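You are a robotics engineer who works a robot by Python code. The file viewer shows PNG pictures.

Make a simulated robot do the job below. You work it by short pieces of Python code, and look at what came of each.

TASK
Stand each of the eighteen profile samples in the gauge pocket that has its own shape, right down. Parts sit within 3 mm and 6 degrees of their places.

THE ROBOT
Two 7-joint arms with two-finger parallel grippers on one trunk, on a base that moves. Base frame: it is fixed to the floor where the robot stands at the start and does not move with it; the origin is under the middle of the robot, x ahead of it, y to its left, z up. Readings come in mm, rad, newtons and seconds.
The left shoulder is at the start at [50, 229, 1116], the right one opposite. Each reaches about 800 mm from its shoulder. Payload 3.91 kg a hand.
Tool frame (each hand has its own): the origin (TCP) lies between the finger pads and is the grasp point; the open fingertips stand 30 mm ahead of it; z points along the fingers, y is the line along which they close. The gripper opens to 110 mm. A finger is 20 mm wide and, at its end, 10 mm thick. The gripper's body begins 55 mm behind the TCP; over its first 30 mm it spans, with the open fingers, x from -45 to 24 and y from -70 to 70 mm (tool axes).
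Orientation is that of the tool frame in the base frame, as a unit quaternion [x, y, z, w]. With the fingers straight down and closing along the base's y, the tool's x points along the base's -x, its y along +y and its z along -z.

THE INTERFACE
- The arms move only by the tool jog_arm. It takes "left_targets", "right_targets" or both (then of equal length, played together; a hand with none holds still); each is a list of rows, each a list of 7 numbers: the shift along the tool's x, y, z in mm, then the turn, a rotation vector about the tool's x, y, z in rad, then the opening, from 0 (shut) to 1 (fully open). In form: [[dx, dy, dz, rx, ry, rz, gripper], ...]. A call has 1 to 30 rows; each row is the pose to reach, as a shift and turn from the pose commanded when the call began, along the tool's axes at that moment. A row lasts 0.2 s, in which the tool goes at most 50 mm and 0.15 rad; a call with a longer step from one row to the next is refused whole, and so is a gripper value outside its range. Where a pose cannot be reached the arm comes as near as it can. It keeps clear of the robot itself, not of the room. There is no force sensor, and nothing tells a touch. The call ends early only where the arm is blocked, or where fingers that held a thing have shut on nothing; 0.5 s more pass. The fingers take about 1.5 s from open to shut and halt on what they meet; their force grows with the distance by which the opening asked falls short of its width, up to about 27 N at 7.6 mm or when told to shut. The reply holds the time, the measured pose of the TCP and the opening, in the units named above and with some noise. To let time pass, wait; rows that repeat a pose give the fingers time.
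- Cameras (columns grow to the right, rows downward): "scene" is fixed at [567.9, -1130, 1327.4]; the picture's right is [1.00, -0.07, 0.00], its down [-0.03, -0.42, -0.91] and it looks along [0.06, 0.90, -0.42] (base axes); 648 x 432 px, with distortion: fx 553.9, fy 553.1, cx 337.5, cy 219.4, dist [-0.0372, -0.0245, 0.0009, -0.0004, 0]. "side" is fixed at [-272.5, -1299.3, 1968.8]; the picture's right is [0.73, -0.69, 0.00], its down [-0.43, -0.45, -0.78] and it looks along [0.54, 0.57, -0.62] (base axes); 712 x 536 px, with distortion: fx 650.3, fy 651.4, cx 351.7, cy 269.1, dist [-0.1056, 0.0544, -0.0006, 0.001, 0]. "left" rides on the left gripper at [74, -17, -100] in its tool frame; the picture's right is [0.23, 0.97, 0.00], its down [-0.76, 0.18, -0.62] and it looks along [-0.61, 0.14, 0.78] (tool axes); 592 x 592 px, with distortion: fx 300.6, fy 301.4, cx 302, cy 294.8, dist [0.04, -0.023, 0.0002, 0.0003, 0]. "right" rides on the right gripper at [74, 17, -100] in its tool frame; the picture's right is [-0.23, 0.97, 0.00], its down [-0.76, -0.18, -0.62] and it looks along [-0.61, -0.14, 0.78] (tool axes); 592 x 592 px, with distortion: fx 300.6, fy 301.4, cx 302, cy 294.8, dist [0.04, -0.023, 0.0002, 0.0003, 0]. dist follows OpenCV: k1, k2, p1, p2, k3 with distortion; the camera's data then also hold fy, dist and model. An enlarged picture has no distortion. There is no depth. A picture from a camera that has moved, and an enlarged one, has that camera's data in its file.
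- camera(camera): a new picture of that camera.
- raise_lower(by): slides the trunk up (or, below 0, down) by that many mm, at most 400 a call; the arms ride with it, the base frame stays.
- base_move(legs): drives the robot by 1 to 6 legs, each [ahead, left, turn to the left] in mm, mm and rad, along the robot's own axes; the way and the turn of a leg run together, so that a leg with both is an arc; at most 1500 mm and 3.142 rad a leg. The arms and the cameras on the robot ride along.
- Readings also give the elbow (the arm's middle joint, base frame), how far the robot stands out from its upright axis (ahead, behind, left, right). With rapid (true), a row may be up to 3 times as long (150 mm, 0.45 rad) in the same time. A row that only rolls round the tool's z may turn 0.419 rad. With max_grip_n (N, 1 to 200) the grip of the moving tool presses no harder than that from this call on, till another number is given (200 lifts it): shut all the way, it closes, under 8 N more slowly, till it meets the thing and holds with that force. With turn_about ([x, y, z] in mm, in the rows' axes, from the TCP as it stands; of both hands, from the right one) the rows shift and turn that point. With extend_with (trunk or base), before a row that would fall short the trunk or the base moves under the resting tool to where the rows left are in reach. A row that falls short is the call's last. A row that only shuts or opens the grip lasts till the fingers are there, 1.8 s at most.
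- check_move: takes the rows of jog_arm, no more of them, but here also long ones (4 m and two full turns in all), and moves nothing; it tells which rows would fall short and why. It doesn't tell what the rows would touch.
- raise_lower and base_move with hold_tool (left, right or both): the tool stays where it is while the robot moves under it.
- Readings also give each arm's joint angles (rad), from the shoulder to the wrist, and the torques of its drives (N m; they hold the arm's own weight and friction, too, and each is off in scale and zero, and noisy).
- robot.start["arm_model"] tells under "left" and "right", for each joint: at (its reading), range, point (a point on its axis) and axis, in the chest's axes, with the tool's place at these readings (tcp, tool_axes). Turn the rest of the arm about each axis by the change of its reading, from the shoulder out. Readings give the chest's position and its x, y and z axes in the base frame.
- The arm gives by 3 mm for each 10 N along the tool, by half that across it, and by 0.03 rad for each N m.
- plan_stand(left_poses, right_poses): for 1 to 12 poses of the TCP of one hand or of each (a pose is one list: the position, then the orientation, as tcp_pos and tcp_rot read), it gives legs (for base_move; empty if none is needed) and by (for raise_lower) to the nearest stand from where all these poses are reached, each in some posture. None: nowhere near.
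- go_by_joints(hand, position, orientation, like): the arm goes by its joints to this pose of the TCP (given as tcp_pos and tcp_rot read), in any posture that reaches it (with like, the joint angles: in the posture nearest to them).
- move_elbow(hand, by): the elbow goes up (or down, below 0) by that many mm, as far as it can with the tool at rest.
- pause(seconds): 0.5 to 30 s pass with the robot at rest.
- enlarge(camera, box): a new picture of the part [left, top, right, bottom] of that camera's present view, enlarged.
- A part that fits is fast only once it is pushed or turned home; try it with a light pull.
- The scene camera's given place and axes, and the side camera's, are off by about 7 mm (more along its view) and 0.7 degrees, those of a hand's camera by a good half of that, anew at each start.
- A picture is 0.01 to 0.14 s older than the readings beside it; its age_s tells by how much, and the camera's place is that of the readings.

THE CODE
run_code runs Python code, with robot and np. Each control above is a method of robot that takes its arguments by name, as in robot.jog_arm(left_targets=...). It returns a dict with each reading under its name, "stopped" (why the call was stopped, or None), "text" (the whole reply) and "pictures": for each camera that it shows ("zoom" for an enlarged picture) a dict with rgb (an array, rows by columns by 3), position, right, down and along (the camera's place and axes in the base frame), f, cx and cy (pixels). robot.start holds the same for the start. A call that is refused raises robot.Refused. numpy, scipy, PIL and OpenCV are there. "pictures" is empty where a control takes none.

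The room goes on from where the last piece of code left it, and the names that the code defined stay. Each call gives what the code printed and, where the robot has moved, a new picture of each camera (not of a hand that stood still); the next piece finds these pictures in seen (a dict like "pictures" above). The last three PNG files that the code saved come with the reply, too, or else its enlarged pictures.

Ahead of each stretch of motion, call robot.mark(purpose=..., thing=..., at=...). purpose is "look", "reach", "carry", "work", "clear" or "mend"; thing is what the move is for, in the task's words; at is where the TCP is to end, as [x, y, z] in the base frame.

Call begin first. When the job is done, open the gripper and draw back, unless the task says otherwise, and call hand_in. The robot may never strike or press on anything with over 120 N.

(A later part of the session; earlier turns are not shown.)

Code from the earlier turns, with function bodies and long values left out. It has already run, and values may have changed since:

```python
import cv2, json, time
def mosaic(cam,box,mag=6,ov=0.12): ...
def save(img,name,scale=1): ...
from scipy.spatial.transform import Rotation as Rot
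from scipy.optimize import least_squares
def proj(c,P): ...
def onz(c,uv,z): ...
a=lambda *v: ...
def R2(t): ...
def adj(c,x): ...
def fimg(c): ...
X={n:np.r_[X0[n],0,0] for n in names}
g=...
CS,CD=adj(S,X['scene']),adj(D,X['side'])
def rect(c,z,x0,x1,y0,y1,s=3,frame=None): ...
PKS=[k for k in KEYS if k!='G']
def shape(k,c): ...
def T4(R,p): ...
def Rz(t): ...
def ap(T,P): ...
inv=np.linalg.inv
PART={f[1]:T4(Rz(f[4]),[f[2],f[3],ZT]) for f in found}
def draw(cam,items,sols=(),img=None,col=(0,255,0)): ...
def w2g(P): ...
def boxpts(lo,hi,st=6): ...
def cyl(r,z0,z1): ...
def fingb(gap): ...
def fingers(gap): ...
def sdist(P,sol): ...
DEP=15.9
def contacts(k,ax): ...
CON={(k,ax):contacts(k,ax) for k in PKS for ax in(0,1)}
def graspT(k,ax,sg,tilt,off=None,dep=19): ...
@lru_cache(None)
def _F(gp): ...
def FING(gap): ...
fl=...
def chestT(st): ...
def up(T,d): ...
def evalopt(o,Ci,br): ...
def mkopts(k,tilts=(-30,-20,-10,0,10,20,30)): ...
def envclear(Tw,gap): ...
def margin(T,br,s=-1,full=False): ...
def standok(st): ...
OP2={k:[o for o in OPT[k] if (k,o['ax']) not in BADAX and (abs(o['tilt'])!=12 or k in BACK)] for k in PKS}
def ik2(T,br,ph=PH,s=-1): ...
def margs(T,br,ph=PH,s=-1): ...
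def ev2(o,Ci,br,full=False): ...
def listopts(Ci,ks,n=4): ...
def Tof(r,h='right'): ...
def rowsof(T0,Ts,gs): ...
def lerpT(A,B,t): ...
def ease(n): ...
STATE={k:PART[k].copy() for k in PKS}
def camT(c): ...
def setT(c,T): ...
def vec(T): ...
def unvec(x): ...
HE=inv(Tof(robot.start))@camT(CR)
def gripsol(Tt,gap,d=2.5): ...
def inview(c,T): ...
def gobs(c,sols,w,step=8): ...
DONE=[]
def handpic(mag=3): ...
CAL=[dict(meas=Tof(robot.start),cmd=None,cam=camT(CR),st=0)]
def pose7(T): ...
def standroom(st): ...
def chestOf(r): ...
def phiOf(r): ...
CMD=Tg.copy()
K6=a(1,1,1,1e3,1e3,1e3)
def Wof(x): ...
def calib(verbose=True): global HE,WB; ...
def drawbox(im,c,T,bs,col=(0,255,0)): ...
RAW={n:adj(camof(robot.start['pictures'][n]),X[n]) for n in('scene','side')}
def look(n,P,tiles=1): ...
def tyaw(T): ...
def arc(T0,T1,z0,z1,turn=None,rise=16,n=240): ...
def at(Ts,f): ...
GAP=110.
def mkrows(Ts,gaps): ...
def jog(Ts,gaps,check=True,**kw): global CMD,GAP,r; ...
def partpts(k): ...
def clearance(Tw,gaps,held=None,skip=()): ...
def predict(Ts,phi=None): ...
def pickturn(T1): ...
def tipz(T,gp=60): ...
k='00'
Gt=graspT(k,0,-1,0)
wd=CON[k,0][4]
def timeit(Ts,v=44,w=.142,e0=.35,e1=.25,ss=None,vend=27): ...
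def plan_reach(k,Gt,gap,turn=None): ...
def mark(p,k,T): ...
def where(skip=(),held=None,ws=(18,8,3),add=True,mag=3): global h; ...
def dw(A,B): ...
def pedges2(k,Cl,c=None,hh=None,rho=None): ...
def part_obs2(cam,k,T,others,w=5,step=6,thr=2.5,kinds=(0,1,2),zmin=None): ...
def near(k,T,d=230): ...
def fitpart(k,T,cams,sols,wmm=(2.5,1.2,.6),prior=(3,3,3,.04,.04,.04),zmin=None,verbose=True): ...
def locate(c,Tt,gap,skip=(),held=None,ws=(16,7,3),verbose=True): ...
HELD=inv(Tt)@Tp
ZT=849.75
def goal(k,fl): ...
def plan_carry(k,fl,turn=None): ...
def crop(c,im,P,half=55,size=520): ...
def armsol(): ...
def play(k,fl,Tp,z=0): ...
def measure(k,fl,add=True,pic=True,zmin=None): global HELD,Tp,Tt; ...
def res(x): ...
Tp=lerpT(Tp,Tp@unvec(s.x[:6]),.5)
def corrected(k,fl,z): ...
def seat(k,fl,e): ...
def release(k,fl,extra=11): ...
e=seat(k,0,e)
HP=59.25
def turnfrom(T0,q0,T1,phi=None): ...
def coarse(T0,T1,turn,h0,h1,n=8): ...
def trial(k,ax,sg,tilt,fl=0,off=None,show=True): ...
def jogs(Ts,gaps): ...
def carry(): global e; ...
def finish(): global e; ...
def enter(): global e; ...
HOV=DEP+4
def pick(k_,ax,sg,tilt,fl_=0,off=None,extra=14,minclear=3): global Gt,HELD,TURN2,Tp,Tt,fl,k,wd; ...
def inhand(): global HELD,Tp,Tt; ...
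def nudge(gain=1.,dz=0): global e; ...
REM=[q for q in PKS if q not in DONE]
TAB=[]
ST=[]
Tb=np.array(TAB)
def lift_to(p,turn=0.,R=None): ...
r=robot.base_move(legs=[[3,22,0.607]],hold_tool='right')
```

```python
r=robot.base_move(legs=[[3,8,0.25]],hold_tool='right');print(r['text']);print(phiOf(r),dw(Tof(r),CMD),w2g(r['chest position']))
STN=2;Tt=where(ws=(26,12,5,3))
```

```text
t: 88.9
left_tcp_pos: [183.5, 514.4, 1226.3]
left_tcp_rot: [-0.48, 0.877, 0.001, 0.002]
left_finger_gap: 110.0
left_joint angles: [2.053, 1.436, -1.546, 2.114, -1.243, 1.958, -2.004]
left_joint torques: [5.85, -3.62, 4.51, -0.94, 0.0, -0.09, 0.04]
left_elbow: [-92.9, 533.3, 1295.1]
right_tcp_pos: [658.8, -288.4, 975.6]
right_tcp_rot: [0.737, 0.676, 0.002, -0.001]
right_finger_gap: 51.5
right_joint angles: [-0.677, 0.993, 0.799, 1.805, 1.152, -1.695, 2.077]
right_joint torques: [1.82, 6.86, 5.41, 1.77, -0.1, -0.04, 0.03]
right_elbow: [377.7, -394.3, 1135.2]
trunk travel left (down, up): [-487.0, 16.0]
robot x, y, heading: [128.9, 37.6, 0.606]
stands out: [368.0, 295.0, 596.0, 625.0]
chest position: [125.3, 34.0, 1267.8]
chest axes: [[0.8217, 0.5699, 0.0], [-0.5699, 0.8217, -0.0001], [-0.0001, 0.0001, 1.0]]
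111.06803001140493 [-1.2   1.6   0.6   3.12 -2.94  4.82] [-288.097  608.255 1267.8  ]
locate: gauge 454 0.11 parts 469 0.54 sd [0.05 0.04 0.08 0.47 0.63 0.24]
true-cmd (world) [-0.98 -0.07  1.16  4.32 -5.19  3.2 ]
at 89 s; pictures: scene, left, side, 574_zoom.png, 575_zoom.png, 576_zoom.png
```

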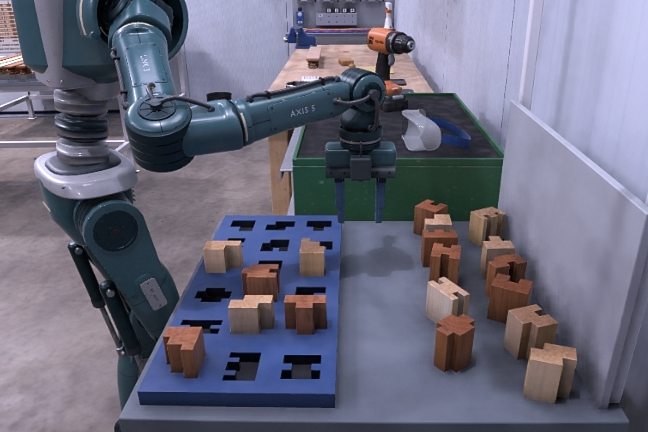

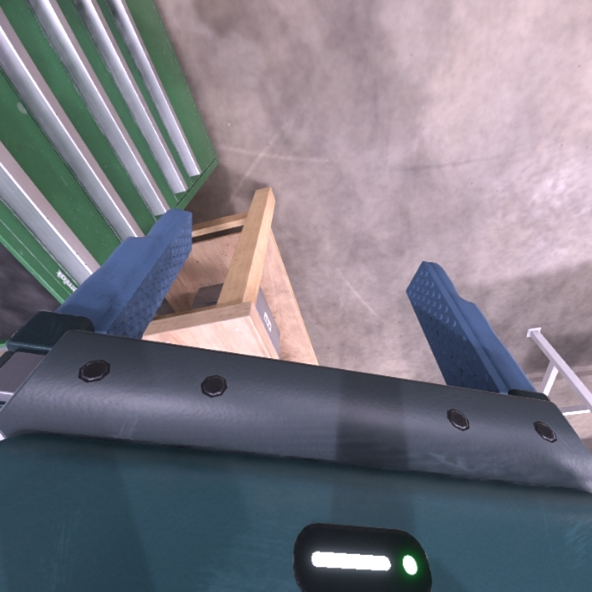

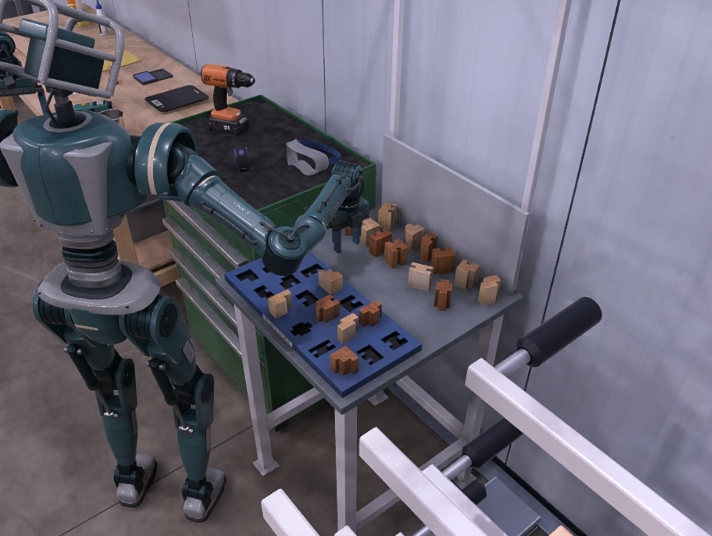

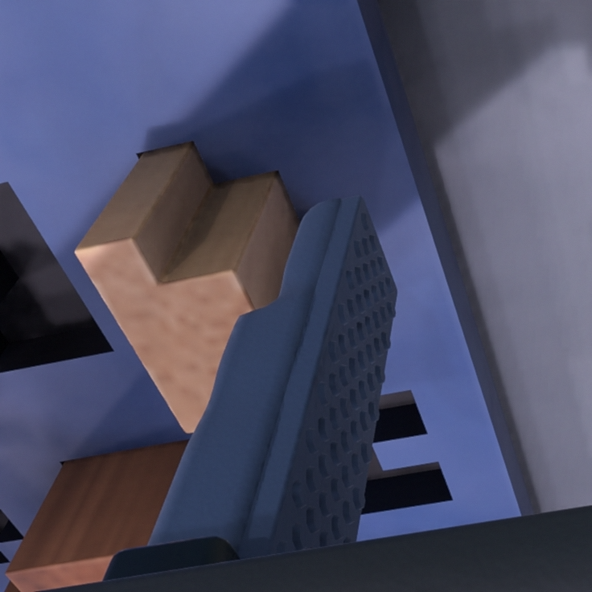

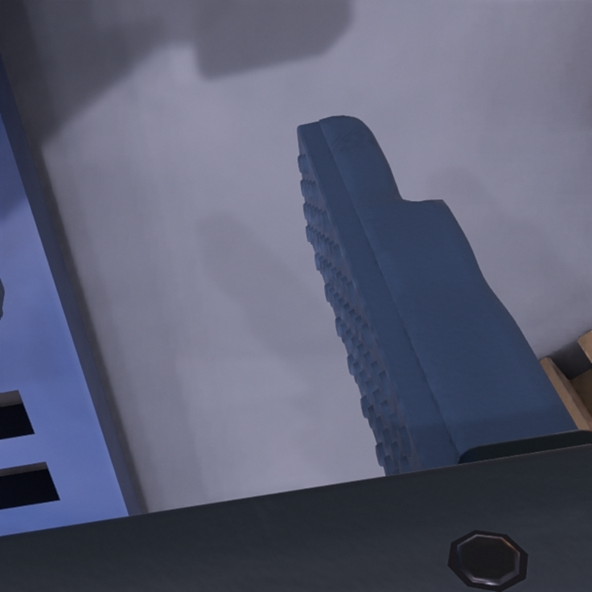

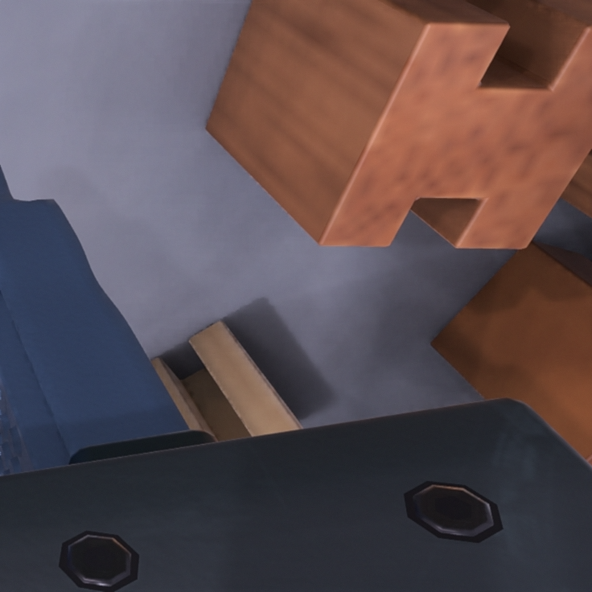

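```python
def calib2():
    global WB
    calib(False);W0=WB.copy();C=[c for c in CAL if c['st']==STN and c['cmd'] is not None]
    def res(x): return np.concatenate([vec(inv(Wof(x)@W0@c['cmd'])@c['cam']@inv(HE))/a(.7,.7,.7,.003,.003,.003) for c in C]+[x/a(3,3,3,.005,.005,.005)])
    s=least_squares(res,np.zeros(6),x_scale=[1,1,1,.001,.001,.001]);WB=Wof(s.x)@W0;print('cmd frame shift',(s.x*K6).round(2),len(C))
calib2()
for k_,o in[('42',(0,-1,0)),('02',(1,-1,0,1)),('02',(1,-1,0,0)),('10',(1,-1,18,1)),('10',(1,-1,0,1)),('20',(1,-1,-20,1)),('20',(0,1,20,1)),('20',(0,1,20,0)),('22',(1,1,0)),('22',(0,1,0)),('01',(0,1,20))]: trial(k_,*o)
```

```text
cmd frame shift [-0.75  0.25  0.66  3.11 -3.55  2.47] 1
42 (0, -1, 0, 0) turns 0 180 q7 1.9 -0.8 every row is in reach
02 (1, -1, 0, 1) turns -14 104 q7 1.9 -0.4 every row is in reach
02 (1, -1, 0, 0) turns -14 -76 q7 1.9 2.8 every row is in reach
10 (1, -1, 18, 1) turns 31 59 q7 1.2 -0.4 every row is in reach
10 (1, -1, 0, 1) turns 31 59 q7 0.8 -0.2 every row is in reach
20 (1, -1, -20, 1) turns -50 140 q7 1.7 0.2 row 9, 10, 11 (row 9: the arm is stretched; short by 18.0 mm and 0.052 rad; another posture of the arm reaches the last p
20 (0, 1, 20, 1) turns 40 140 q7 0.7 -1.8 every row is in reach
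20 (0, 1, 20, 0) turns 40 -40 q7 0.7 1.9 every row is in reach
22 (1, 1, 0, 0) turns 140 -50 q7 -0.3 0.2 every row is in reach
22 (0, 1, 0, 0) turns 50 -50 q7 1.3 1.8 every row is in reach
01 (0, 1, 20, 0) turns 117 -117 q7 -0.2 1.5 every row is in reach
at 89 s; pictures: scene, side
```

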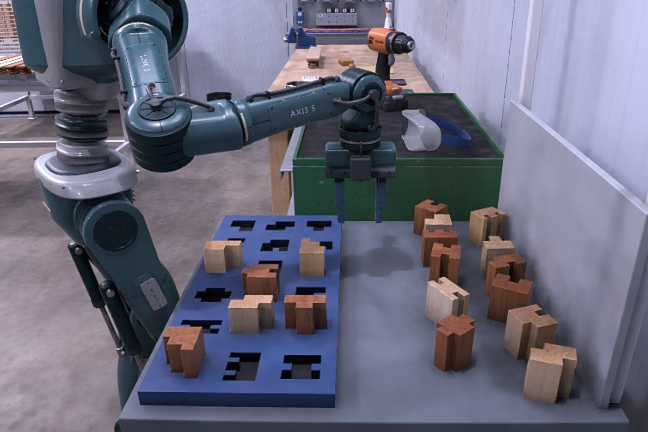

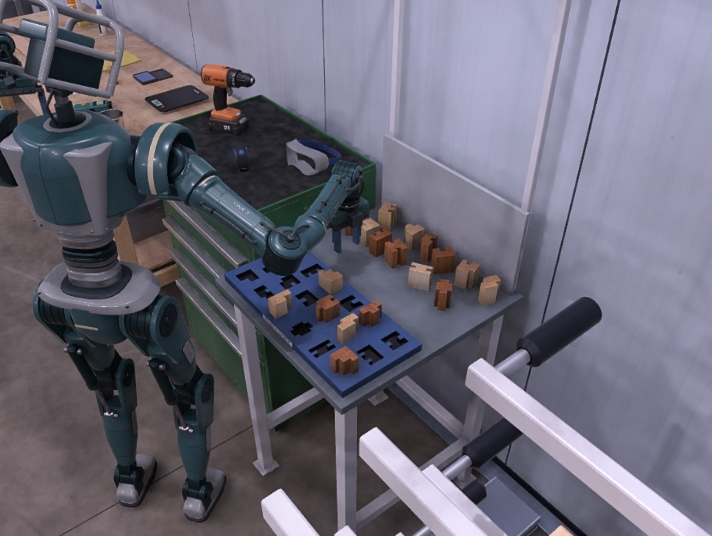

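```python
pick('42',0,-1,0);calib2();carry()
if enter(): finish()
```

```text
42 (0, -1, 0, 0) turns 0 180 q7 1.9 -0.8 every row is in reach
reach 42 turn 0 rows 8 clear (7.0, 5, '42') others (24.2, 7, '52')
place clear (51.2, 0, '32')
t 91.7 rows 9 gap 57.7 meas-cmd [-0.9 -1.4 -1.1 -6.1  0.8 -0.5] q [ 0.32  1.12 -0.22  1.01  1.14 -1.45  1.86] phi 108 chest [125.4, 34.0, 1267.8]
locate: gauge 8 0.02 parts 254 0.33 sd [0.1  0.07 0.13 0.8  1.9  1.04]
true-cmd (world) [-0.68 -0.37 -1.16 -3.28 -2.52  0.3 ]
fit 42 [('right', 348, 0.12)] sd [0.09 0.13 0.17 2.42 1.84 3.06]
part moved [-0.65 -0.01 -0.22 -2.45 -1.66  1.89] in hand [ 0.2 -0.5  0.9 -0.8 -0.9  1.6]
cmd frame shift [-1.06 -0.14  0.2   1.62 -3.78  2.37] 2
carry 42 turn 180 rows 27 z 912 888 clear (15.6, 7, '50')
t 97.4 rows 27 gap 57.7 meas-cmd [-1.7 -0.3 -1.6  7.  -7.2 -0.7] q [-0.85  0.95  0.66  2.1   1.09 -1.53 -0.77] phi 102 chest [126.5, 34.0, 1267.9]
locate: gauge 334 0.07 parts 162 0.61 sd [0.03 0.03 0.11 0.68 0.78 0.27]
true-cmd (world) [ 1.23  1.3   0.67  2.55 -3.09 -0.17]
fit 42 [('right', 379, 0.1), ('scene', 384, 0.15)] sd [0.06 0.08 0.07 2.22 1.26 2.39]
slip in hand [-0.06 -0.11  0.05  0.86  0.06  1.14]
>> off pocket [ 1.21  1.45 20.62  3.68 -2.79  0.97] play -0.9
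t 98.6 rows 4 gap 57.7 meas-cmd [  0.4   0.2  -1.7   7.  -10.7  -4.5] q [-0.85  0.94  0.64  2.08  1.07 -1.51 -0.78] phi 102 chest [126.5, 34.0, 1267.9]
locate: gauge 309 0.07 parts 160 0.56 sd [0.03 0.03 0.12 0.76 0.83 0.29]
true-cmd (world) [ 0.97  0.52  0.92  6.92 -4.54  1.86]
fit 42 [('right', 294, 0.15), ('scene', 309, 0.1)] sd [0.1  0.19 0.08 3.81 1.84 3.32]
slip in hand [ 0.04  0.21  0.04  4.76 -0.47  0.16]
>> off pocket [-0.09 -0.34 11.68  9.24 -1.51  2.2 ] play 0.18
t 99.5 rows 3 gap 57.7 meas-cmd [-0.6  1.5 -2.4  8.1 -6.8 -4.1] q [-0.84  0.94  0.6   2.06  1.05 -1.48 -0.78] phi 101 chest [126.4, 34.2, 1267.9]
locate: gauge 289 0.07 parts 146 0.70 sd [0.03 0.03 0.09 0.65 0.75 0.32]
true-cmd (world) [ 0.43  0.41  1.66  6.52 -6.11  3.23]
fit 42 [('right', 264, 0.11), ('scene', 234, 0.06)] sd [0.13 0.21 0.08 4.09 2.37 3.54]
slip in hand [-0.05 -0.06 -0.04 -1.02  0.75 -0.47]
>> off pocket [-0.5  -0.4   0.11  3.34 -1.6   1.98] play 0.04
t 100.1 rows 1 gap 69.5 meas-cmd [ 0.9  0.  -2.3 -1.8 -7.8 -4.1] q [-0.84  0.94  0.6   2.06  1.06 -1.48 -0.78] phi 101 chest [126.4, 34.0, 1267.9]
locate: gauge 245 0.08 parts 144 0.60 sd [0.04 0.04 0.1  0.67 0.95 0.34]
true-cmd (world) [ 0.59 -1.02  1.48  6.95  2.92  2.59]
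fit 42 [('right', 305, 0.09), ('scene', 290, 0.07)] sd [0.09 0.21 0.07 3.94 1.91 2.15]
>> seated 42 [-0.61 -0.39 -0.29  4.52 -0.55  1.98]
at 100 s; pictures: scene, right, side, m.png
```

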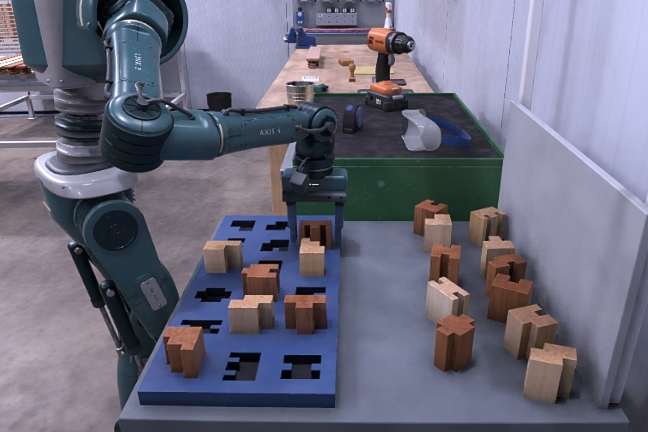

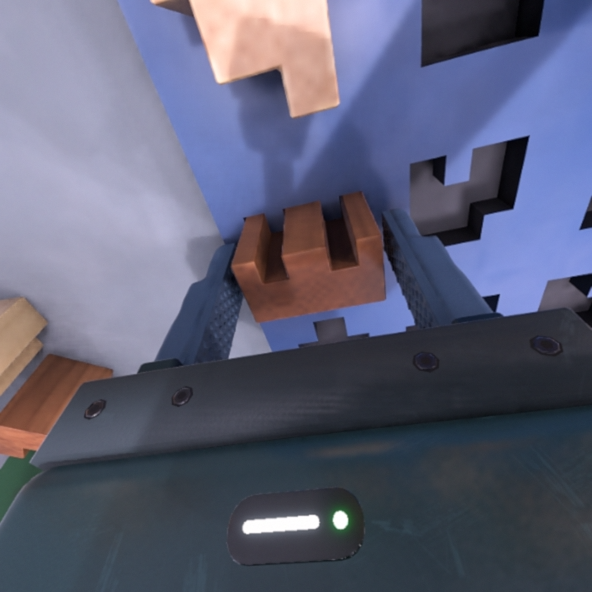

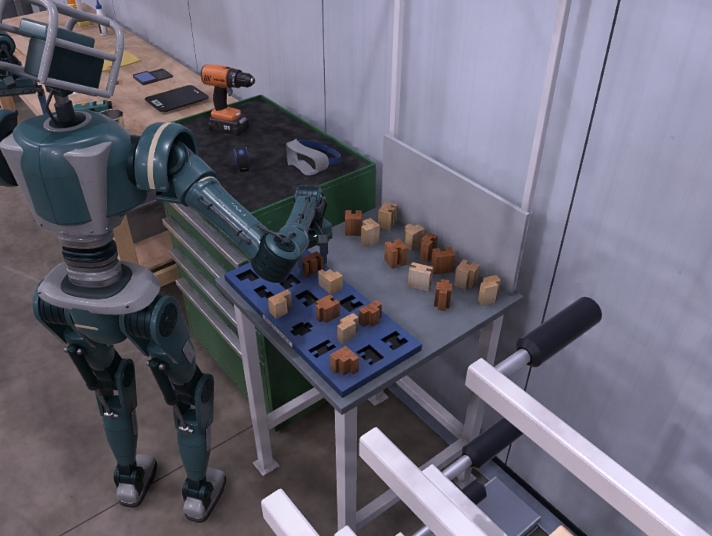

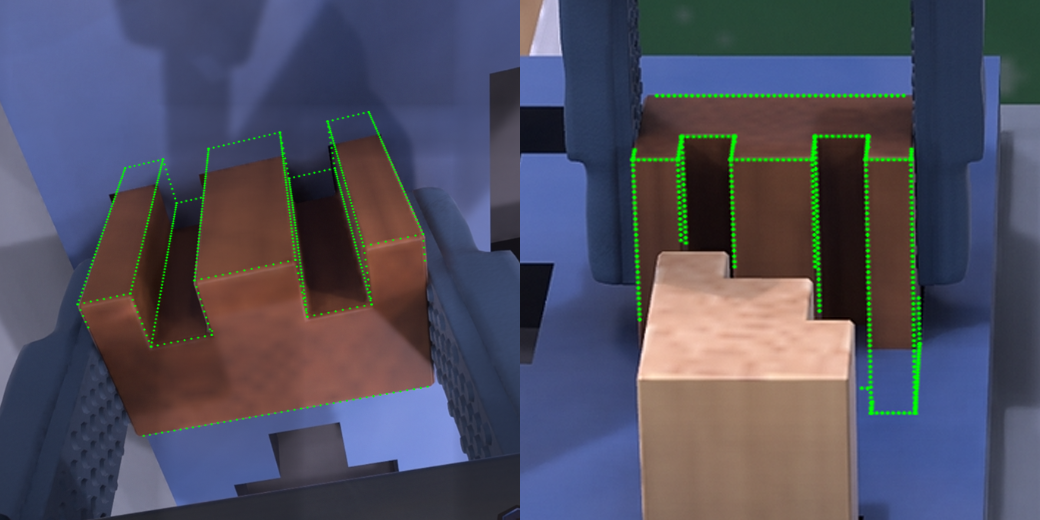

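```python
calib2();pick('22',1,1,0);calib2();carry()
if enter(): finish()
if DONE[-1]==k:
    for k_,o in[('02',(1,1,0,0)),('02',(1,-1,0,1)),('10',(1,-1,0,1)),('20',(1,1,20,0)),('20',(1,1,20,1)),('20',(1,1,26,0)),('20',(0,1,20,0)),('20',(0,1,12,0)),('01',(0,1,20))]: trial(k_,*o)
```

```text
cmd frame shift [-0.55  0.02  0.57  3.95 -3.33  2.39] 4
22 (1, 1, 0, 0) turns -40 -50 q7 -0.3 0.2 every row is in reach
reach 22 turn -40 rows 12 clear (3.4, 11, '50') others (3.4, 11, '50')
place clear (13.1, 0, '32')
t 104.0 rows 13 gap 47.5 meas-cmd [ 0.6  1.2 -1.6 -0.6 -5.2 -4.6] q [ 0.54  0.89 -0.29  1.08  0.91 -1.58 -0.39] phi 124 chest [126.1, 34.2, 1267.6]
locate: gauge 0 -1.00 parts 234 0.43 sd [0.15 0.18 0.28 3.57 3.08 1.91]
true-cmd (world) [-0.55 -0.11  1.05 -2.3   1.38  1.67]
fit 22 [('right', 187, 0.02)] sd [0.08 0.11 0.14 2.18 1.98 2.25]
part moved [-0.27  0.09 -0.1  -2.89  1.52  0.55] in hand [ 0.5 -0.  -1.1 -0.3  0.5 -1.1]
cmd frame shift [-0.6  -0.03  0.72  3.85 -3.46  2.74] 5
carry 22 turn -50 rows 15 z 922 918 clear (17.2, 14, '32')
t 106.5 rows 15 gap 32.6 meas-cmd [ -39.1   52.1  -56.6   -5.9   -6.8 -167.4] q [-0.81  0.82  1.06  1.87  1.13 -1.78  0.16] phi 116 chest [126.6, 34.4, 1267.4]
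t: 106.5
left_tcp_pos: [183.8, 514.6, 1226.1]
left_tcp_rot: [-0.48, 0.877, 0.0, 0.002]
left_finger_gap: 110.0
left_joint angles: [2.053, 1.436, -1.546, 2.114, -1.243, 1.958, -2.004]
left_joint torques: [6.2, -3.76, 4.38, -1.04, -0.06, -0.09, 0.02]
left_elbow: [-92.9, 533.3, 1295.1]
right_tcp_pos: [612.7, -348.8, 989.8]
right_tcp_rot: [-0.037, 0.999, 0.001, 0.002]
right_finger_gap: 32.6
right_joint angles: [-0.813, 0.824, 1.065, 1.866, 1.126, -1.785, 0.162]
right_joint torques: [-0.9, 6.52, 4.73, 1.88, -0.13, -0.12, 0.11]
right_elbow: [320.5, -398.7, 1123.8]
right joints allow a turn about the tool's z of: [2.967, -3.142]
trunk travel left (down, up): [-487.0, 16.0]
robot x, y, heading: [128.9, 37.6, 0.607]
stands out: [368.0, 295.0, 596.0, 653.0]
chest position: [126.6, 34.4, 1267.4]
chest axes: [[0.8216, 0.57, -0.0005], [-0.57, 0.8216, 0.0], [0.0004, 0.0003, 1.0]]
stopped in row 10 (right hand): the held thing left the tool; the commanded pose is now the measured one
Traceback (most recent call last):
  File "code57", line 1, in <module>
    calib2();pick('22',1,1,0);calib2();carry()
                                       ~~~~~^^
  File "code43", line 18, in carry
    Ts=plan_carry(k,fl,d);mark('carry',k,up(Ts[-1],-HOV));jogs(Ts,[GAP]*len(Ts));e=measure(k,fl)[0]
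                                                          ~~~~^^^^^^^^^^^^^^^^^^
  File "code43", line 2, in jogs
    if len(Ts)<=30: return jog(Ts,gaps)
                           ~~~^^^^^^^^^
  File "code35", line 41, in jog
    if r['stopped'] or 'short' in r['text']: print(r['text']);raise RuntimeError('stopped')
                                                              ^^^^^^^^^^^^^^^^^^^^^^^^^^^^^
RuntimeError: stopped
at 107 s; pictures: scene, right, side, 651_zoom.png, 652_zoom.png, 653_zoom.png
```

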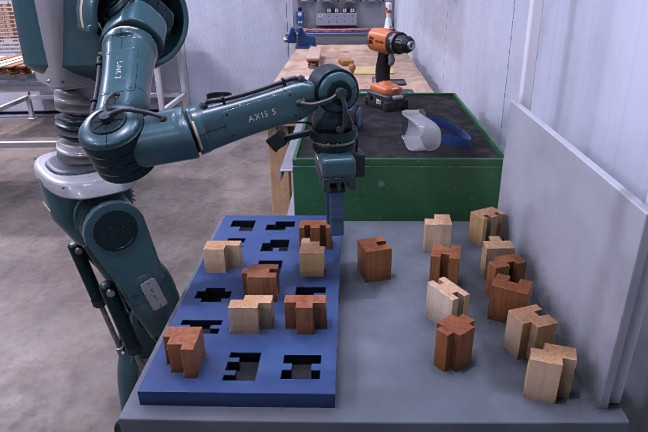

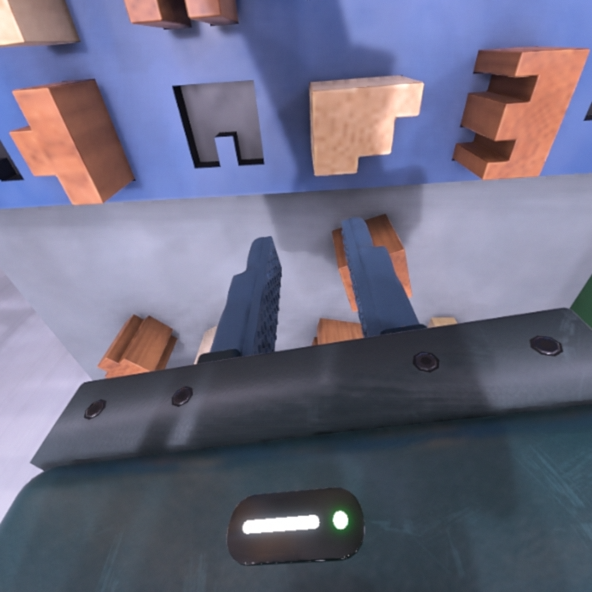

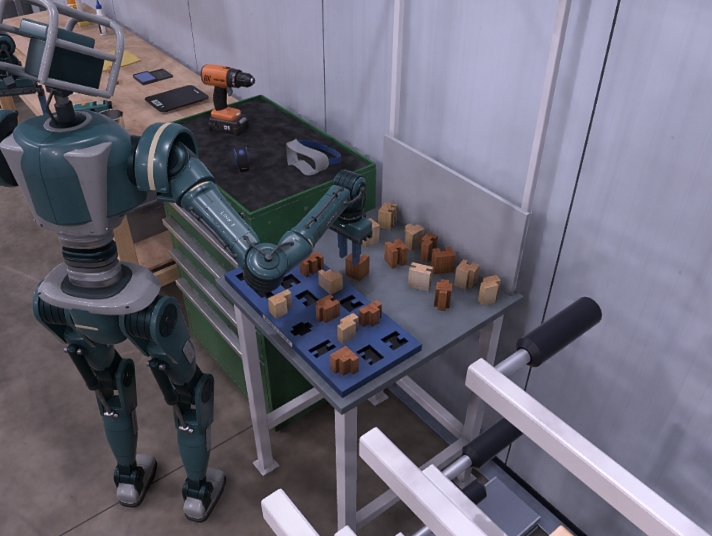

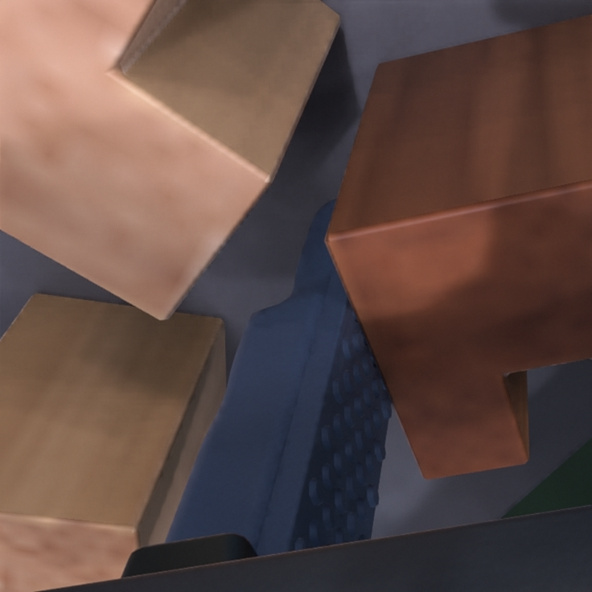

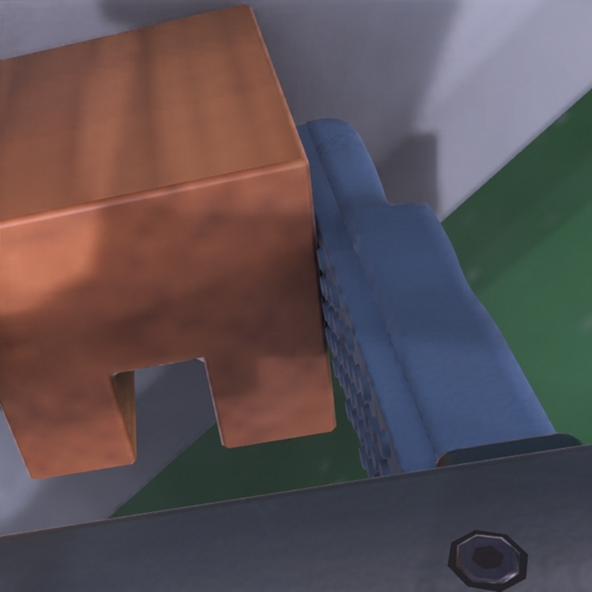

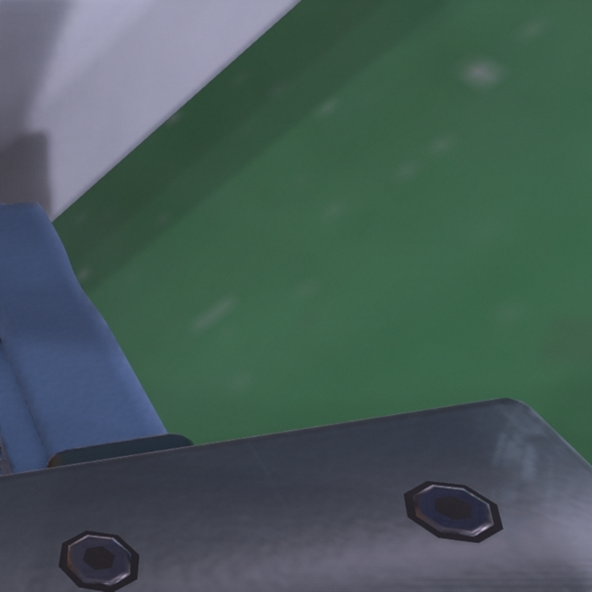

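```python
CMD=Tof(r);STN=3;calib()
N1=adj(mosaic('scene',[115,185,600,432]),X['scene']);N2=adj(mosaic('side',[300,190,530,400]),X['side']);fimg(N1);fimg(N2)
def findtop(q,c0,cams,zt=909.):
    G_=0
    for cam in cams:
        im=cv2.GaussianBlur(rect(cam,zt,c0[0]-55,c0[0]+55,c0[1]-55,c0[1]+55,2)[:220,:220].astype(np.float32),(0,0),1.2)
        G_=G_+np.minimum(np.sqrt((cv2.Sobel(im,-1,1,0)**2+cv2.Sobel(im,-1,0,1)**2).sum(-1)),60)/60/len(cams)
    b=(-1,)
    for th in np.radians(np.arange(0,360,2)):
        T=np.zeros((160,160),np.uint8); v=shape(q,.9)@R2(th).T
        cv2.polylines(T,[np.int32(np.round(np.stack([80+2*v[:,0],80-2*v[:,1]],-1)*16))],True,255,1,cv2.LINE_AA,4)
        T=T.astype(np.float32);T/=T.sum();_,mx,_,loc=cv2.minMaxLoc(cv2.matchTemplate(G_,T,cv2.TM_CCORR))
        if mx>b[0]: b=(mx,c0[0]-55+(loc[0]+80)/2,c0[1]+55-(loc[1]+80)/2,th)
    print(b);return T4(Rz(b[3]),[b[1],b[2],ZT])
T=findtop('22',onz(RAW['scene'],(374,243),909),[N1]);STATE['22']=T
gs=[gripsol(WB@CMD,32.6,4)]+armsol()
STATE['22']=fitpart('22',T,[N1,N2],near('22',T)+gs);print(STATE['22'][:3,3],Rot.from_matrix(STATE['22'][:3,:3]).as_euler('xyz',degrees=True))
for q in PKS:
    if q!='22': print(q,q in DONE,dw(fitpart(q,STATE[q],[N1,N2],near(q,STATE[q])+gs,zmin=g[2]+2 if q in DONE else None,verbose=False),STATE[q]))
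p0,p1=PART['22'][:3,3],STATE['22'][:3,3]
def toprect(c,T,s=6):
    xs=np.arange(-35,35,1/s);XX,YY=np.meshgrid(xs,-xs);uv=proj(c,ap(T,np.stack([XX,YY,np.full_like(XX,HP+.4)],-1))).astype(np.float32)
    return cv2.remap(c['img'],uv[...,0],uv[...,1],cv2.INTER_CUBIC)
save(np.hstack([toprect(CS,PART['22']),toprect(CD,PART['22']),toprect(N1,STATE['22'])]),'b.png')
save(draw(N1,list(STATE.items()),gs),'a.png',.6)
```

```text
HE [-4.305  1.629  0.69  -3.936  3.749 -0.762] [  73.311   12.422 -100.475] W [1.395 3.719 0.167 0.098 0.013 0.927] rms [0.831 0.73  0.786 0.745 1.13  0.639]
(0.9955294132232666, np.float64(684.0703963318746), np.float64(-301.9623916769999), np.float64(0.17453292519943295))
fit 22 [('scene', 293, 0.05), ('side', 120, 0.15)] sd [0.09 0.14 0.09 2.73 1.96 2.36]
[ 683.958 -301.973  849.869] [-0.014 -0.097 10.523]
00 True [ 0.08  0.02 -0.09 -2.13 -1.18  0.17]
01 False [-0.03  0.24 -0.01  3.04 -1.96  0.49]
02 False [ 0.36  0.45 -0.45  1.32 -0.03 -3.24]
10 False [ 0.21  0.22 -0.12  2.22 -4.83 -2.31]
11 True [-0.06  0.22  0.03  5.78  1.18  1.8 ]
12 True [-0.08  0.2  -0.    3.7  -0.12  1.39]
20 False [-0.01  0.26 -0.23  3.42  0.49  3.82]
21 True [ 0.01  0.05  0.11  4.95 -0.9   1.29]
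30 True [ 0.03  0.73 -0.08  8.63 -0.84  1.51]
31 False [ 0.52  0.52 -0.27  3.81 -5.98 -0.19]
32 True [-0.19  0.03  0.09  5.88  4.04 -0.17]
40 False [ 0.31  0.26 -0.3  -1.27 -3.59 -0.86]
41 False [ 0.42  0.4  -0.3   3.08 -5.41  1.24]
42 True [ 0.26  0.51 -0.11  1.97 -2.04 -7.33]
50 False [ 0.38  0.81 -0.2   4.96 -2.89 -2.8 ]
51 False [ 0.3   0.49 -0.26  3.96 -2.92 -2.14]
52 False [ 0.28  0.2   0.03  5.51 -5.07 -1.28]
at 107 s; pictures: b.png, a.png
```

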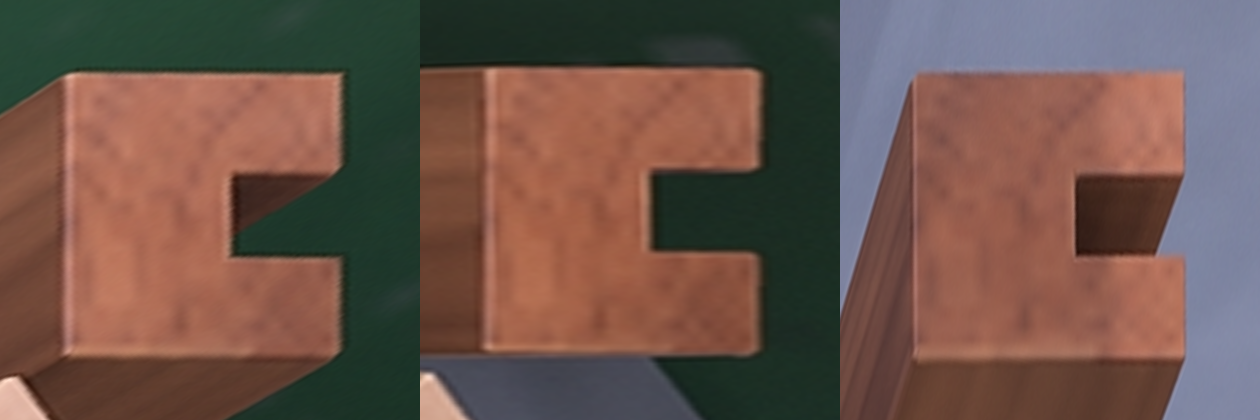

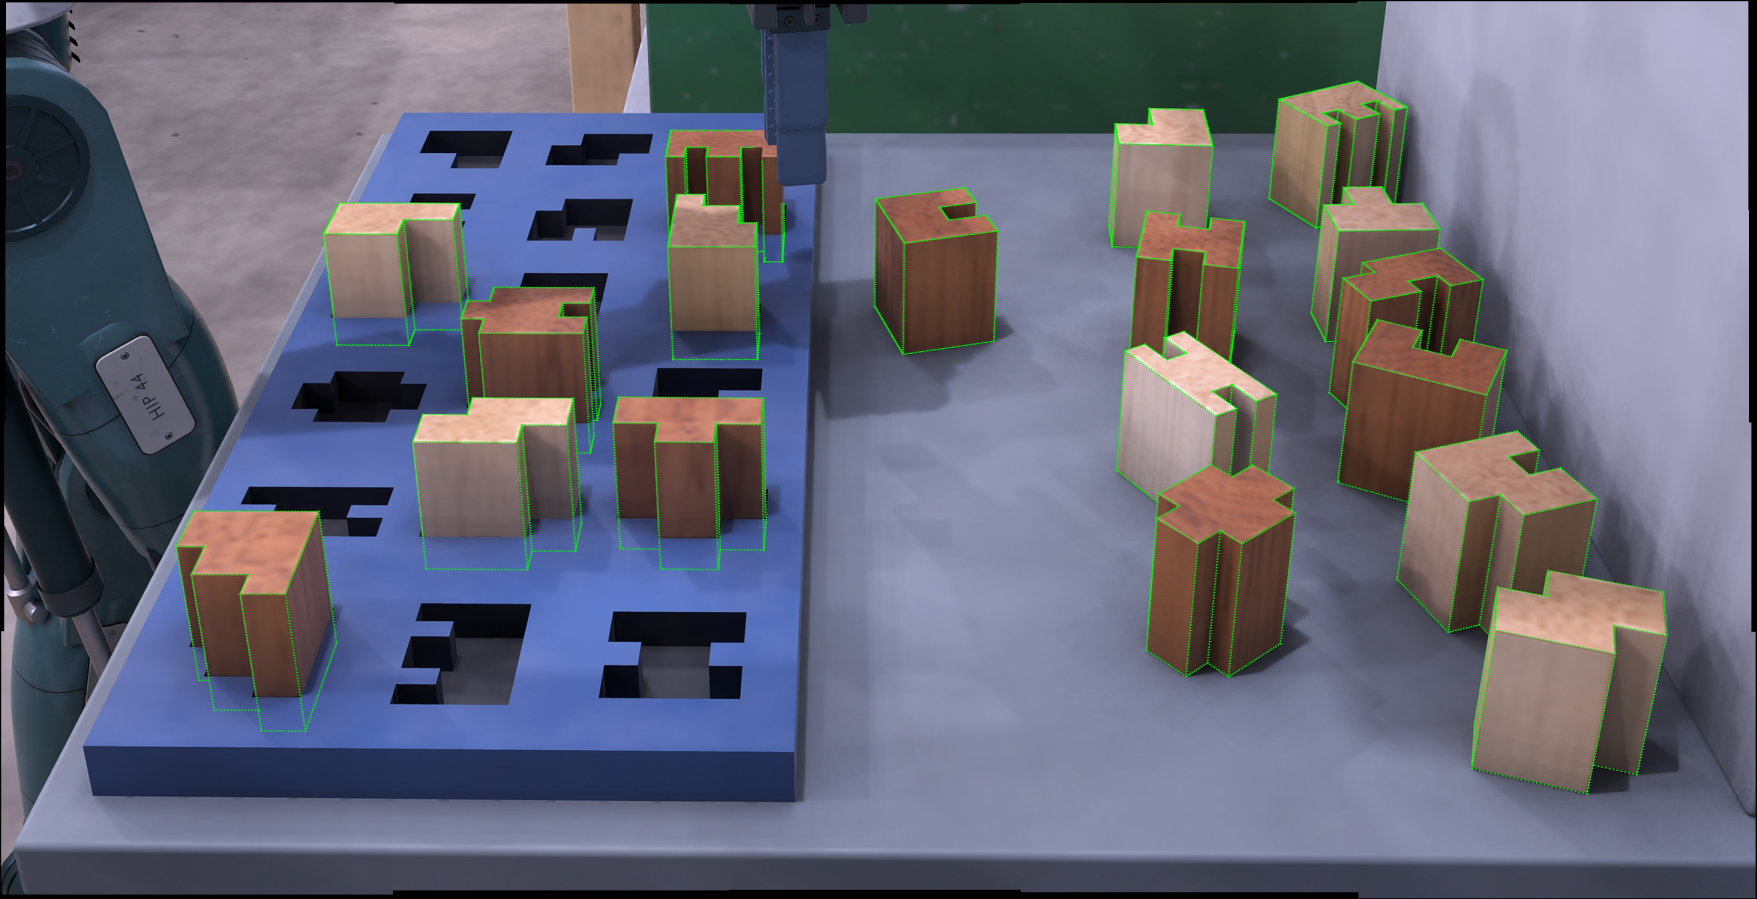

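```python
def pick(k_,ax,sg,tilt,fl_=0,off=None,extra=14,minclear=3,why='reach'):
    global k,fl,Gt,wd,HELD,TURN2,Tt,Tp
    ok,t1,t2=trial(k_,ax,sg,tilt,fl_,off);assert ok
    k,fl,TURN2=k_,fl_,t2;Gt=graspT(k,ax,sg,tilt,off,dep=20.5);wd=CON[k,ax][4]
    Ts,gaps=plan_reach(k,Gt,wd+extra,t1);assert clearance([WB@T for T in Ts],gaps)[0]>=minclear
    pc=clearance([goal(k,fl)@Gt],[wd+11],skip=[k]);print('place clear',pc);assert pc[0]>2
    mark(why,k,Ts[-1]);jogs(Ts+[Ts[-1]],gaps+[0]);assert abs(r['right_finger_gap']-wd)<3
    inhand()
def plan_carry(k,fl,turn=None):
    T1=inv(WB)@up(goal(k,fl),HOV)@inv(HELD);turn=pickturn(T1) if turn is None else turn
    zb=(WB@CMD@HELD)[2,3]
    for z0,z1 in sorted([(p,q) for p in(872,885,900,912,922) for q in(888,900,918,926)],key=sum):
        D_,ss=arc(CMD,T1,CMD[2,3]+z0-zb,T1[2,3]+z1-(g[2]+4),turn,rise=20)
        f=timeit(D_,v=35,e0=.15,vend=24);Ts=[at(D_,x) for x in f];Tm=[lerpT(A,B,t) for A,B in zip([CMD]+Ts[:-1],Ts) for t in(.5,1)]
        far=[T for T in Tm if min(np.linalg.norm(T[:2,3]-CMD[:2,3]),np.linalg.norm(T[:2,3]-T1[:2,3]))>2]
        c=clearance([WB@T for T in far],[wd]*len(far),held=(k,HELD),skip=[k])
        if c[0]>=13 or c[2] not in PKS and z0>=912 and z1>=918: break
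    print('carry',k,'turn %.0f'%np.degrees(turn),'rows',len(Ts),'z',z0,z1,'clear',c)
    return Ts
Tt=where(ws=(24,10,4,3));calib2()
GAP=CON['22',1][4]+18
pick('22',1,1,0,extra=18,why='mend');calib2();carry()
```

```text
locate: gauge 208 0.06 parts 505 0.65 sd [0.11 0.05 0.07 0.39 1.52 0.23]
true-cmd (world) [ 0.59  0.47  1.39  0.48 -1.36  0.02]
cmd frame shift [ 0.61  0.44  1.25  0.31 -0.92  0.02] 1
22 (1, 1, 0, 0) turns 6 -16 q7 0.2 0.2 every row is in reach
reach 22 turn 6 rows 7 clear (9.0, 4, '22') others (67.2, 6, '02')
place clear (13.1, 0, '32')
t 109.4 rows 8 gap 47.5 meas-cmd [-0.3  0.  -1.4  0.1 -5.3  0.5] q [-0.59  1.01  0.57  1.59  1.11 -1.48  0.15] phi 105 chest [126.2, 34.2, 1267.3]
locate: gauge 77 0.12 parts 154 0.43 sd [0.03 0.08 0.15 1.57 1.23 0.25]
true-cmd (world) [-0.54 -0.21 -0.09 -2.55 -2.86 -0.81]
fit 22 [('right', 183, 0.04)] sd [0.1  0.16 0.22 2.99 1.83 2.62]
part moved [ 0.32 -0.21 -0.72 -3.4  -0.06 -0.34] in hand [ 0.7  0.  -0.6 -0.3  2.9  0.5]
cmd frame shift [ 0.4   0.3   1.2  -0.7  -1.96 -0.24] 2
carry 22 turn -16 rows 11 z 900 918 clear (14.9, 5, '32')
t 112.1 rows 11 gap 47.5 meas-cmd [-0.6 -0.5 -2.2 -3.3 -0.9  1.9] q [-0.86  0.64  1.07  1.81  1.03 -1.66  0.12] phi 114 chest [125.2, 34.4, 1266.8]
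locate: gauge 256 0.05 parts 412 0.37 sd [0.02 0.03 0.05 0.38 0.88 0.16]
true-cmd (world) [-0.45 -0.36  0.28  3.02 -1.05 -2.75]
fit 22 [('right', 175, 0.12), ('scene', 235, 0.08), ('side', 111, 0.2)] sd [0.06 0.1  0.08 2.14 1.88 1.79]
slip in hand [-0.04  0.13  0.19  2.28  4.31  1.39]
>> off pocket [-0.41 -0.1  20.37  5.4   3.53 -1.36] play 0.14
at 112 s; pictures: scene, right, side, m.png
```

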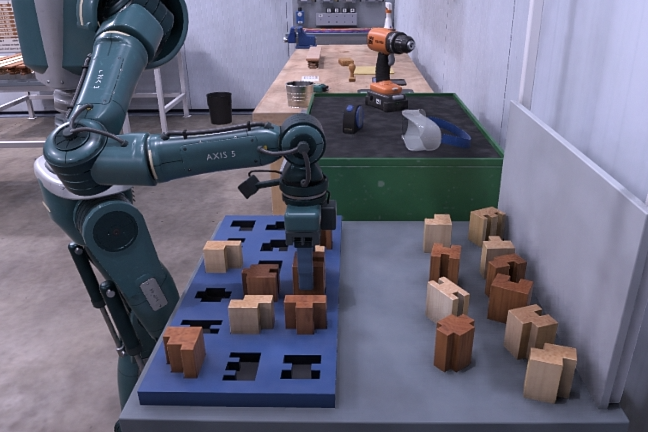

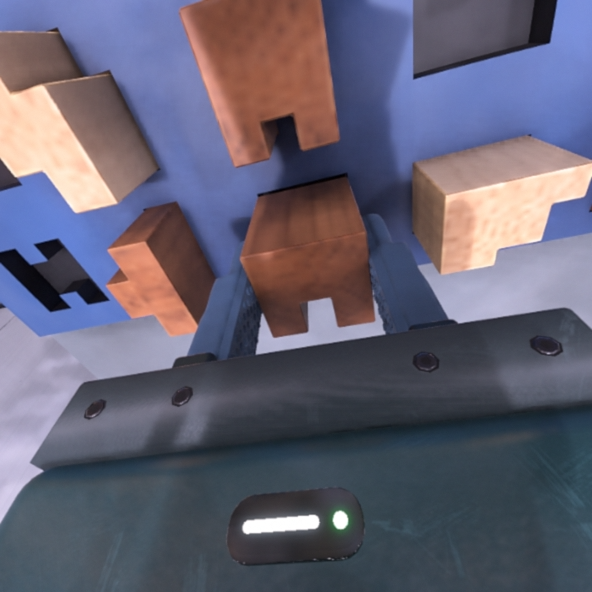

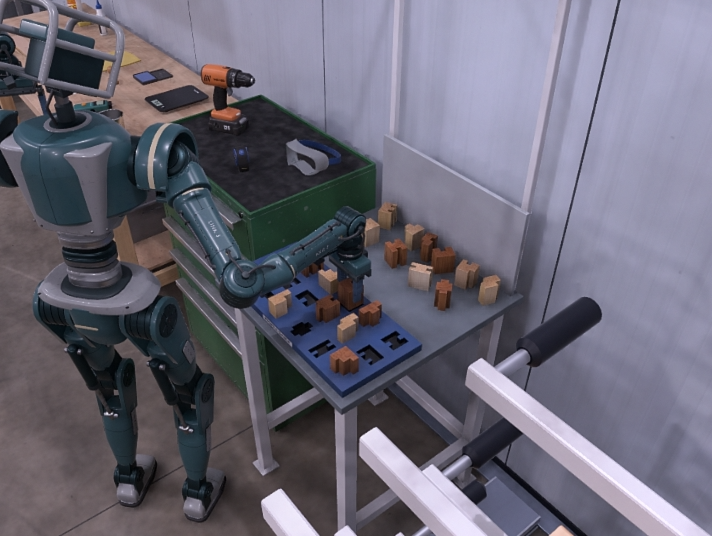

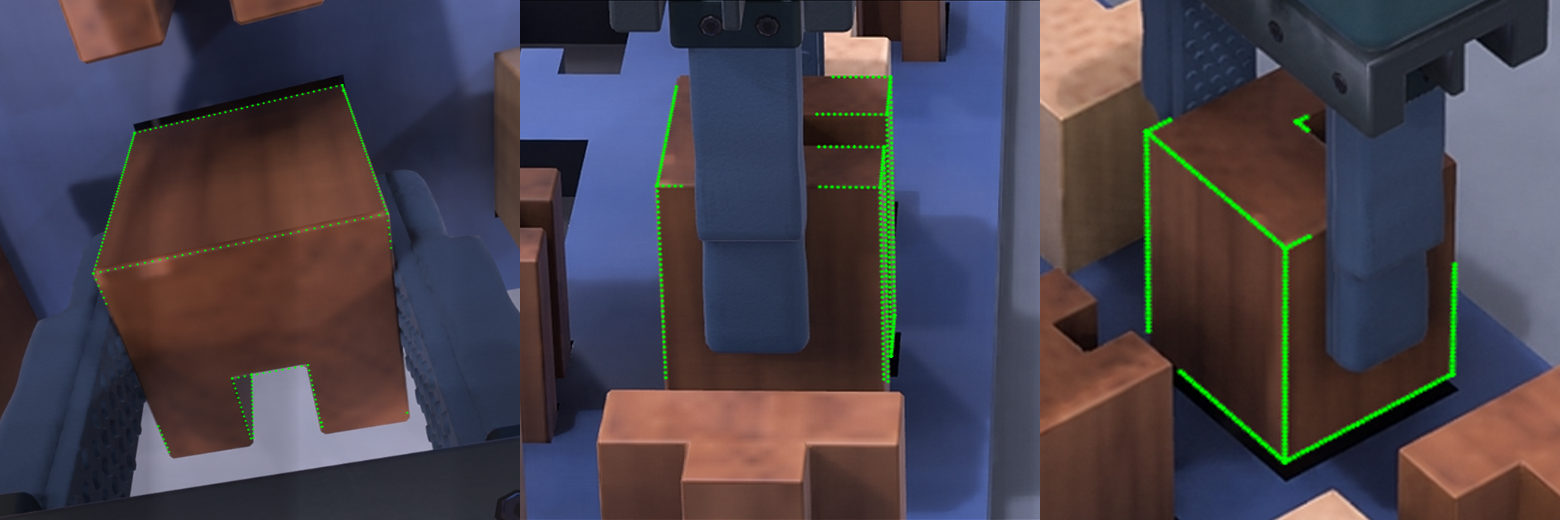

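```python
if enter(): finish()
print(r['right_elbow'])
if DONE[-1]==k:
    calib2()
    for k_,o in[('02',(1,1,0,0)),('02',(1,-1,0,1)),('10',(1,-1,0,1)),('10',(1,-1,12,1)),('20',(1,1,20,0)),('20',(1,1,26,0)),('20',(0,1,20,0)),('20',(0,1,12,0)),('01',(0,1,20)),('01',(0,1,24))]: trial(k_,*o)
```

```text
t 113.3 rows 4 gap 47.5 meas-cmd [ 0.4  0.8 -2.7  3.2  0.1  7.3] q [-0.86  0.63  1.04  1.8   1.01 -1.64  0.12] phi 114 chest [125.1, 34.4, 1266.8]
locate: gauge 239 0.06 parts 401 0.41 sd [0.02 0.02 0.05 0.36 0.83 0.16]
true-cmd (world) [-0.2   0.36  0.59 -0.53  2.13 -4.14]
fit 22 [('right', 127, 0.06), ('scene', 217, 0.1), ('side', 72, 0.26)] sd [0.09 0.13 0.09 2.72 2.1  1.87]
slip in hand [-0.09 -0.01  0.   -0.35 -2.8   0.55]
>> off pocket [-0.07  0.51 11.7  -4.19  0.07 -0.84] play 0.05
t 114.1 rows 3 gap 47.5 meas-cmd [ 0.4  0.  -1.9  3.3  0.2  5.7] q [-0.84  0.63  1.01  1.78  0.99 -1.61  0.12] phi 114 chest [125.0, 34.5, 1266.8]
locate: gauge 221 0.06 parts 382 0.48 sd [0.02 0.02 0.05 0.35 0.78 0.17]
true-cmd (world) [ 0.19  0.7   0.91 -2.32  2.31 -3.6 ]
fit 22 [('right', 141, 0.06), ('scene', 179, 0.11), ('side', 56, 0.23)] sd [0.12 0.17 0.08 3.32 2.49 1.94]
slip in hand [-0.04 -0.06  0.02 -1.28  0.11  0.1 ]
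>> off pocket [ 0.29  0.47 -0.25 -5.18  0.16  0.22] play 0.1
t 114.7 rows 1 gap 59.2 meas-cmd [-0.1  1.1 -1.2  3.3  0.2  3.7] q [-0.84  0.63  1.01  1.78  0.99 -1.61  0.11] phi 114 chest [125.1, 34.5, 1266.7]
locate: gauge 220 0.06 parts 370 0.48 sd [0.02 0.02 0.05 0.36 0.78 0.17]
true-cmd (world) [ 0.16  0.77 -0.27 -1.45  1.94 -3.58]
fit 22 [('right', 186, 0.08), ('scene', 180, 0.11)] sd [0.13 0.16 0.08 3.19 2.58 2.  ]
>> seated 22 [ 0.36  0.57 -0.33  0.78 -0.52  0.35]
[264.8, -387.1, 1099.7]
cmd frame shift [ 0.35  0.4   1.24 -0.29 -1.68 -1.69] 4
02 (1, 1, 0, 0) turns 76 -76 q7 -1.2 -0.4 every row is in reach
02 (1, -1, 0, 1) turns -104 104 q7 1.9 -0.4 every row is in reach
10 (1, -1, 0, 1) turns -59 59 q7 0.8 -0.2 every row is in reach
10 (1, -1, 12, 1) turns -59 59 q7 1.1 -0.3 every row is in reach
20 (1, 1, 20, 0) turns 40 -40 q7 -1.2 -0.2 row 9, 10, 11 (row 9: the arm is stretched; short by 13.0 mm and 0.035 rad; another posture of the arm reaches the last p
20 (1, 1, 26, 0) turns 40 -40 q7 -1.3 -0.3 row 9, 10, 11 (row 9: the arm is stretched; short by 11.0 mm and 0.035 rad; another posture of the arm reaches the last p
20 (0, 1, 20, 0) turns -50 -40 q7 0.7 1.9 every row is in reach
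20 (0, 1, 12, 0) turns -50 -40 q7 0.4 1.8 every row is in reach
01 (0, 1, 20, 0) turns 27 -117 q7 -0.2 1.5 every row is in reach
01 (0, 1, 24, 0) turns 27 -117 q7 -0.2 1.5 every row is in reach
at 115 s; pictures: scene, right, side, m.png
```

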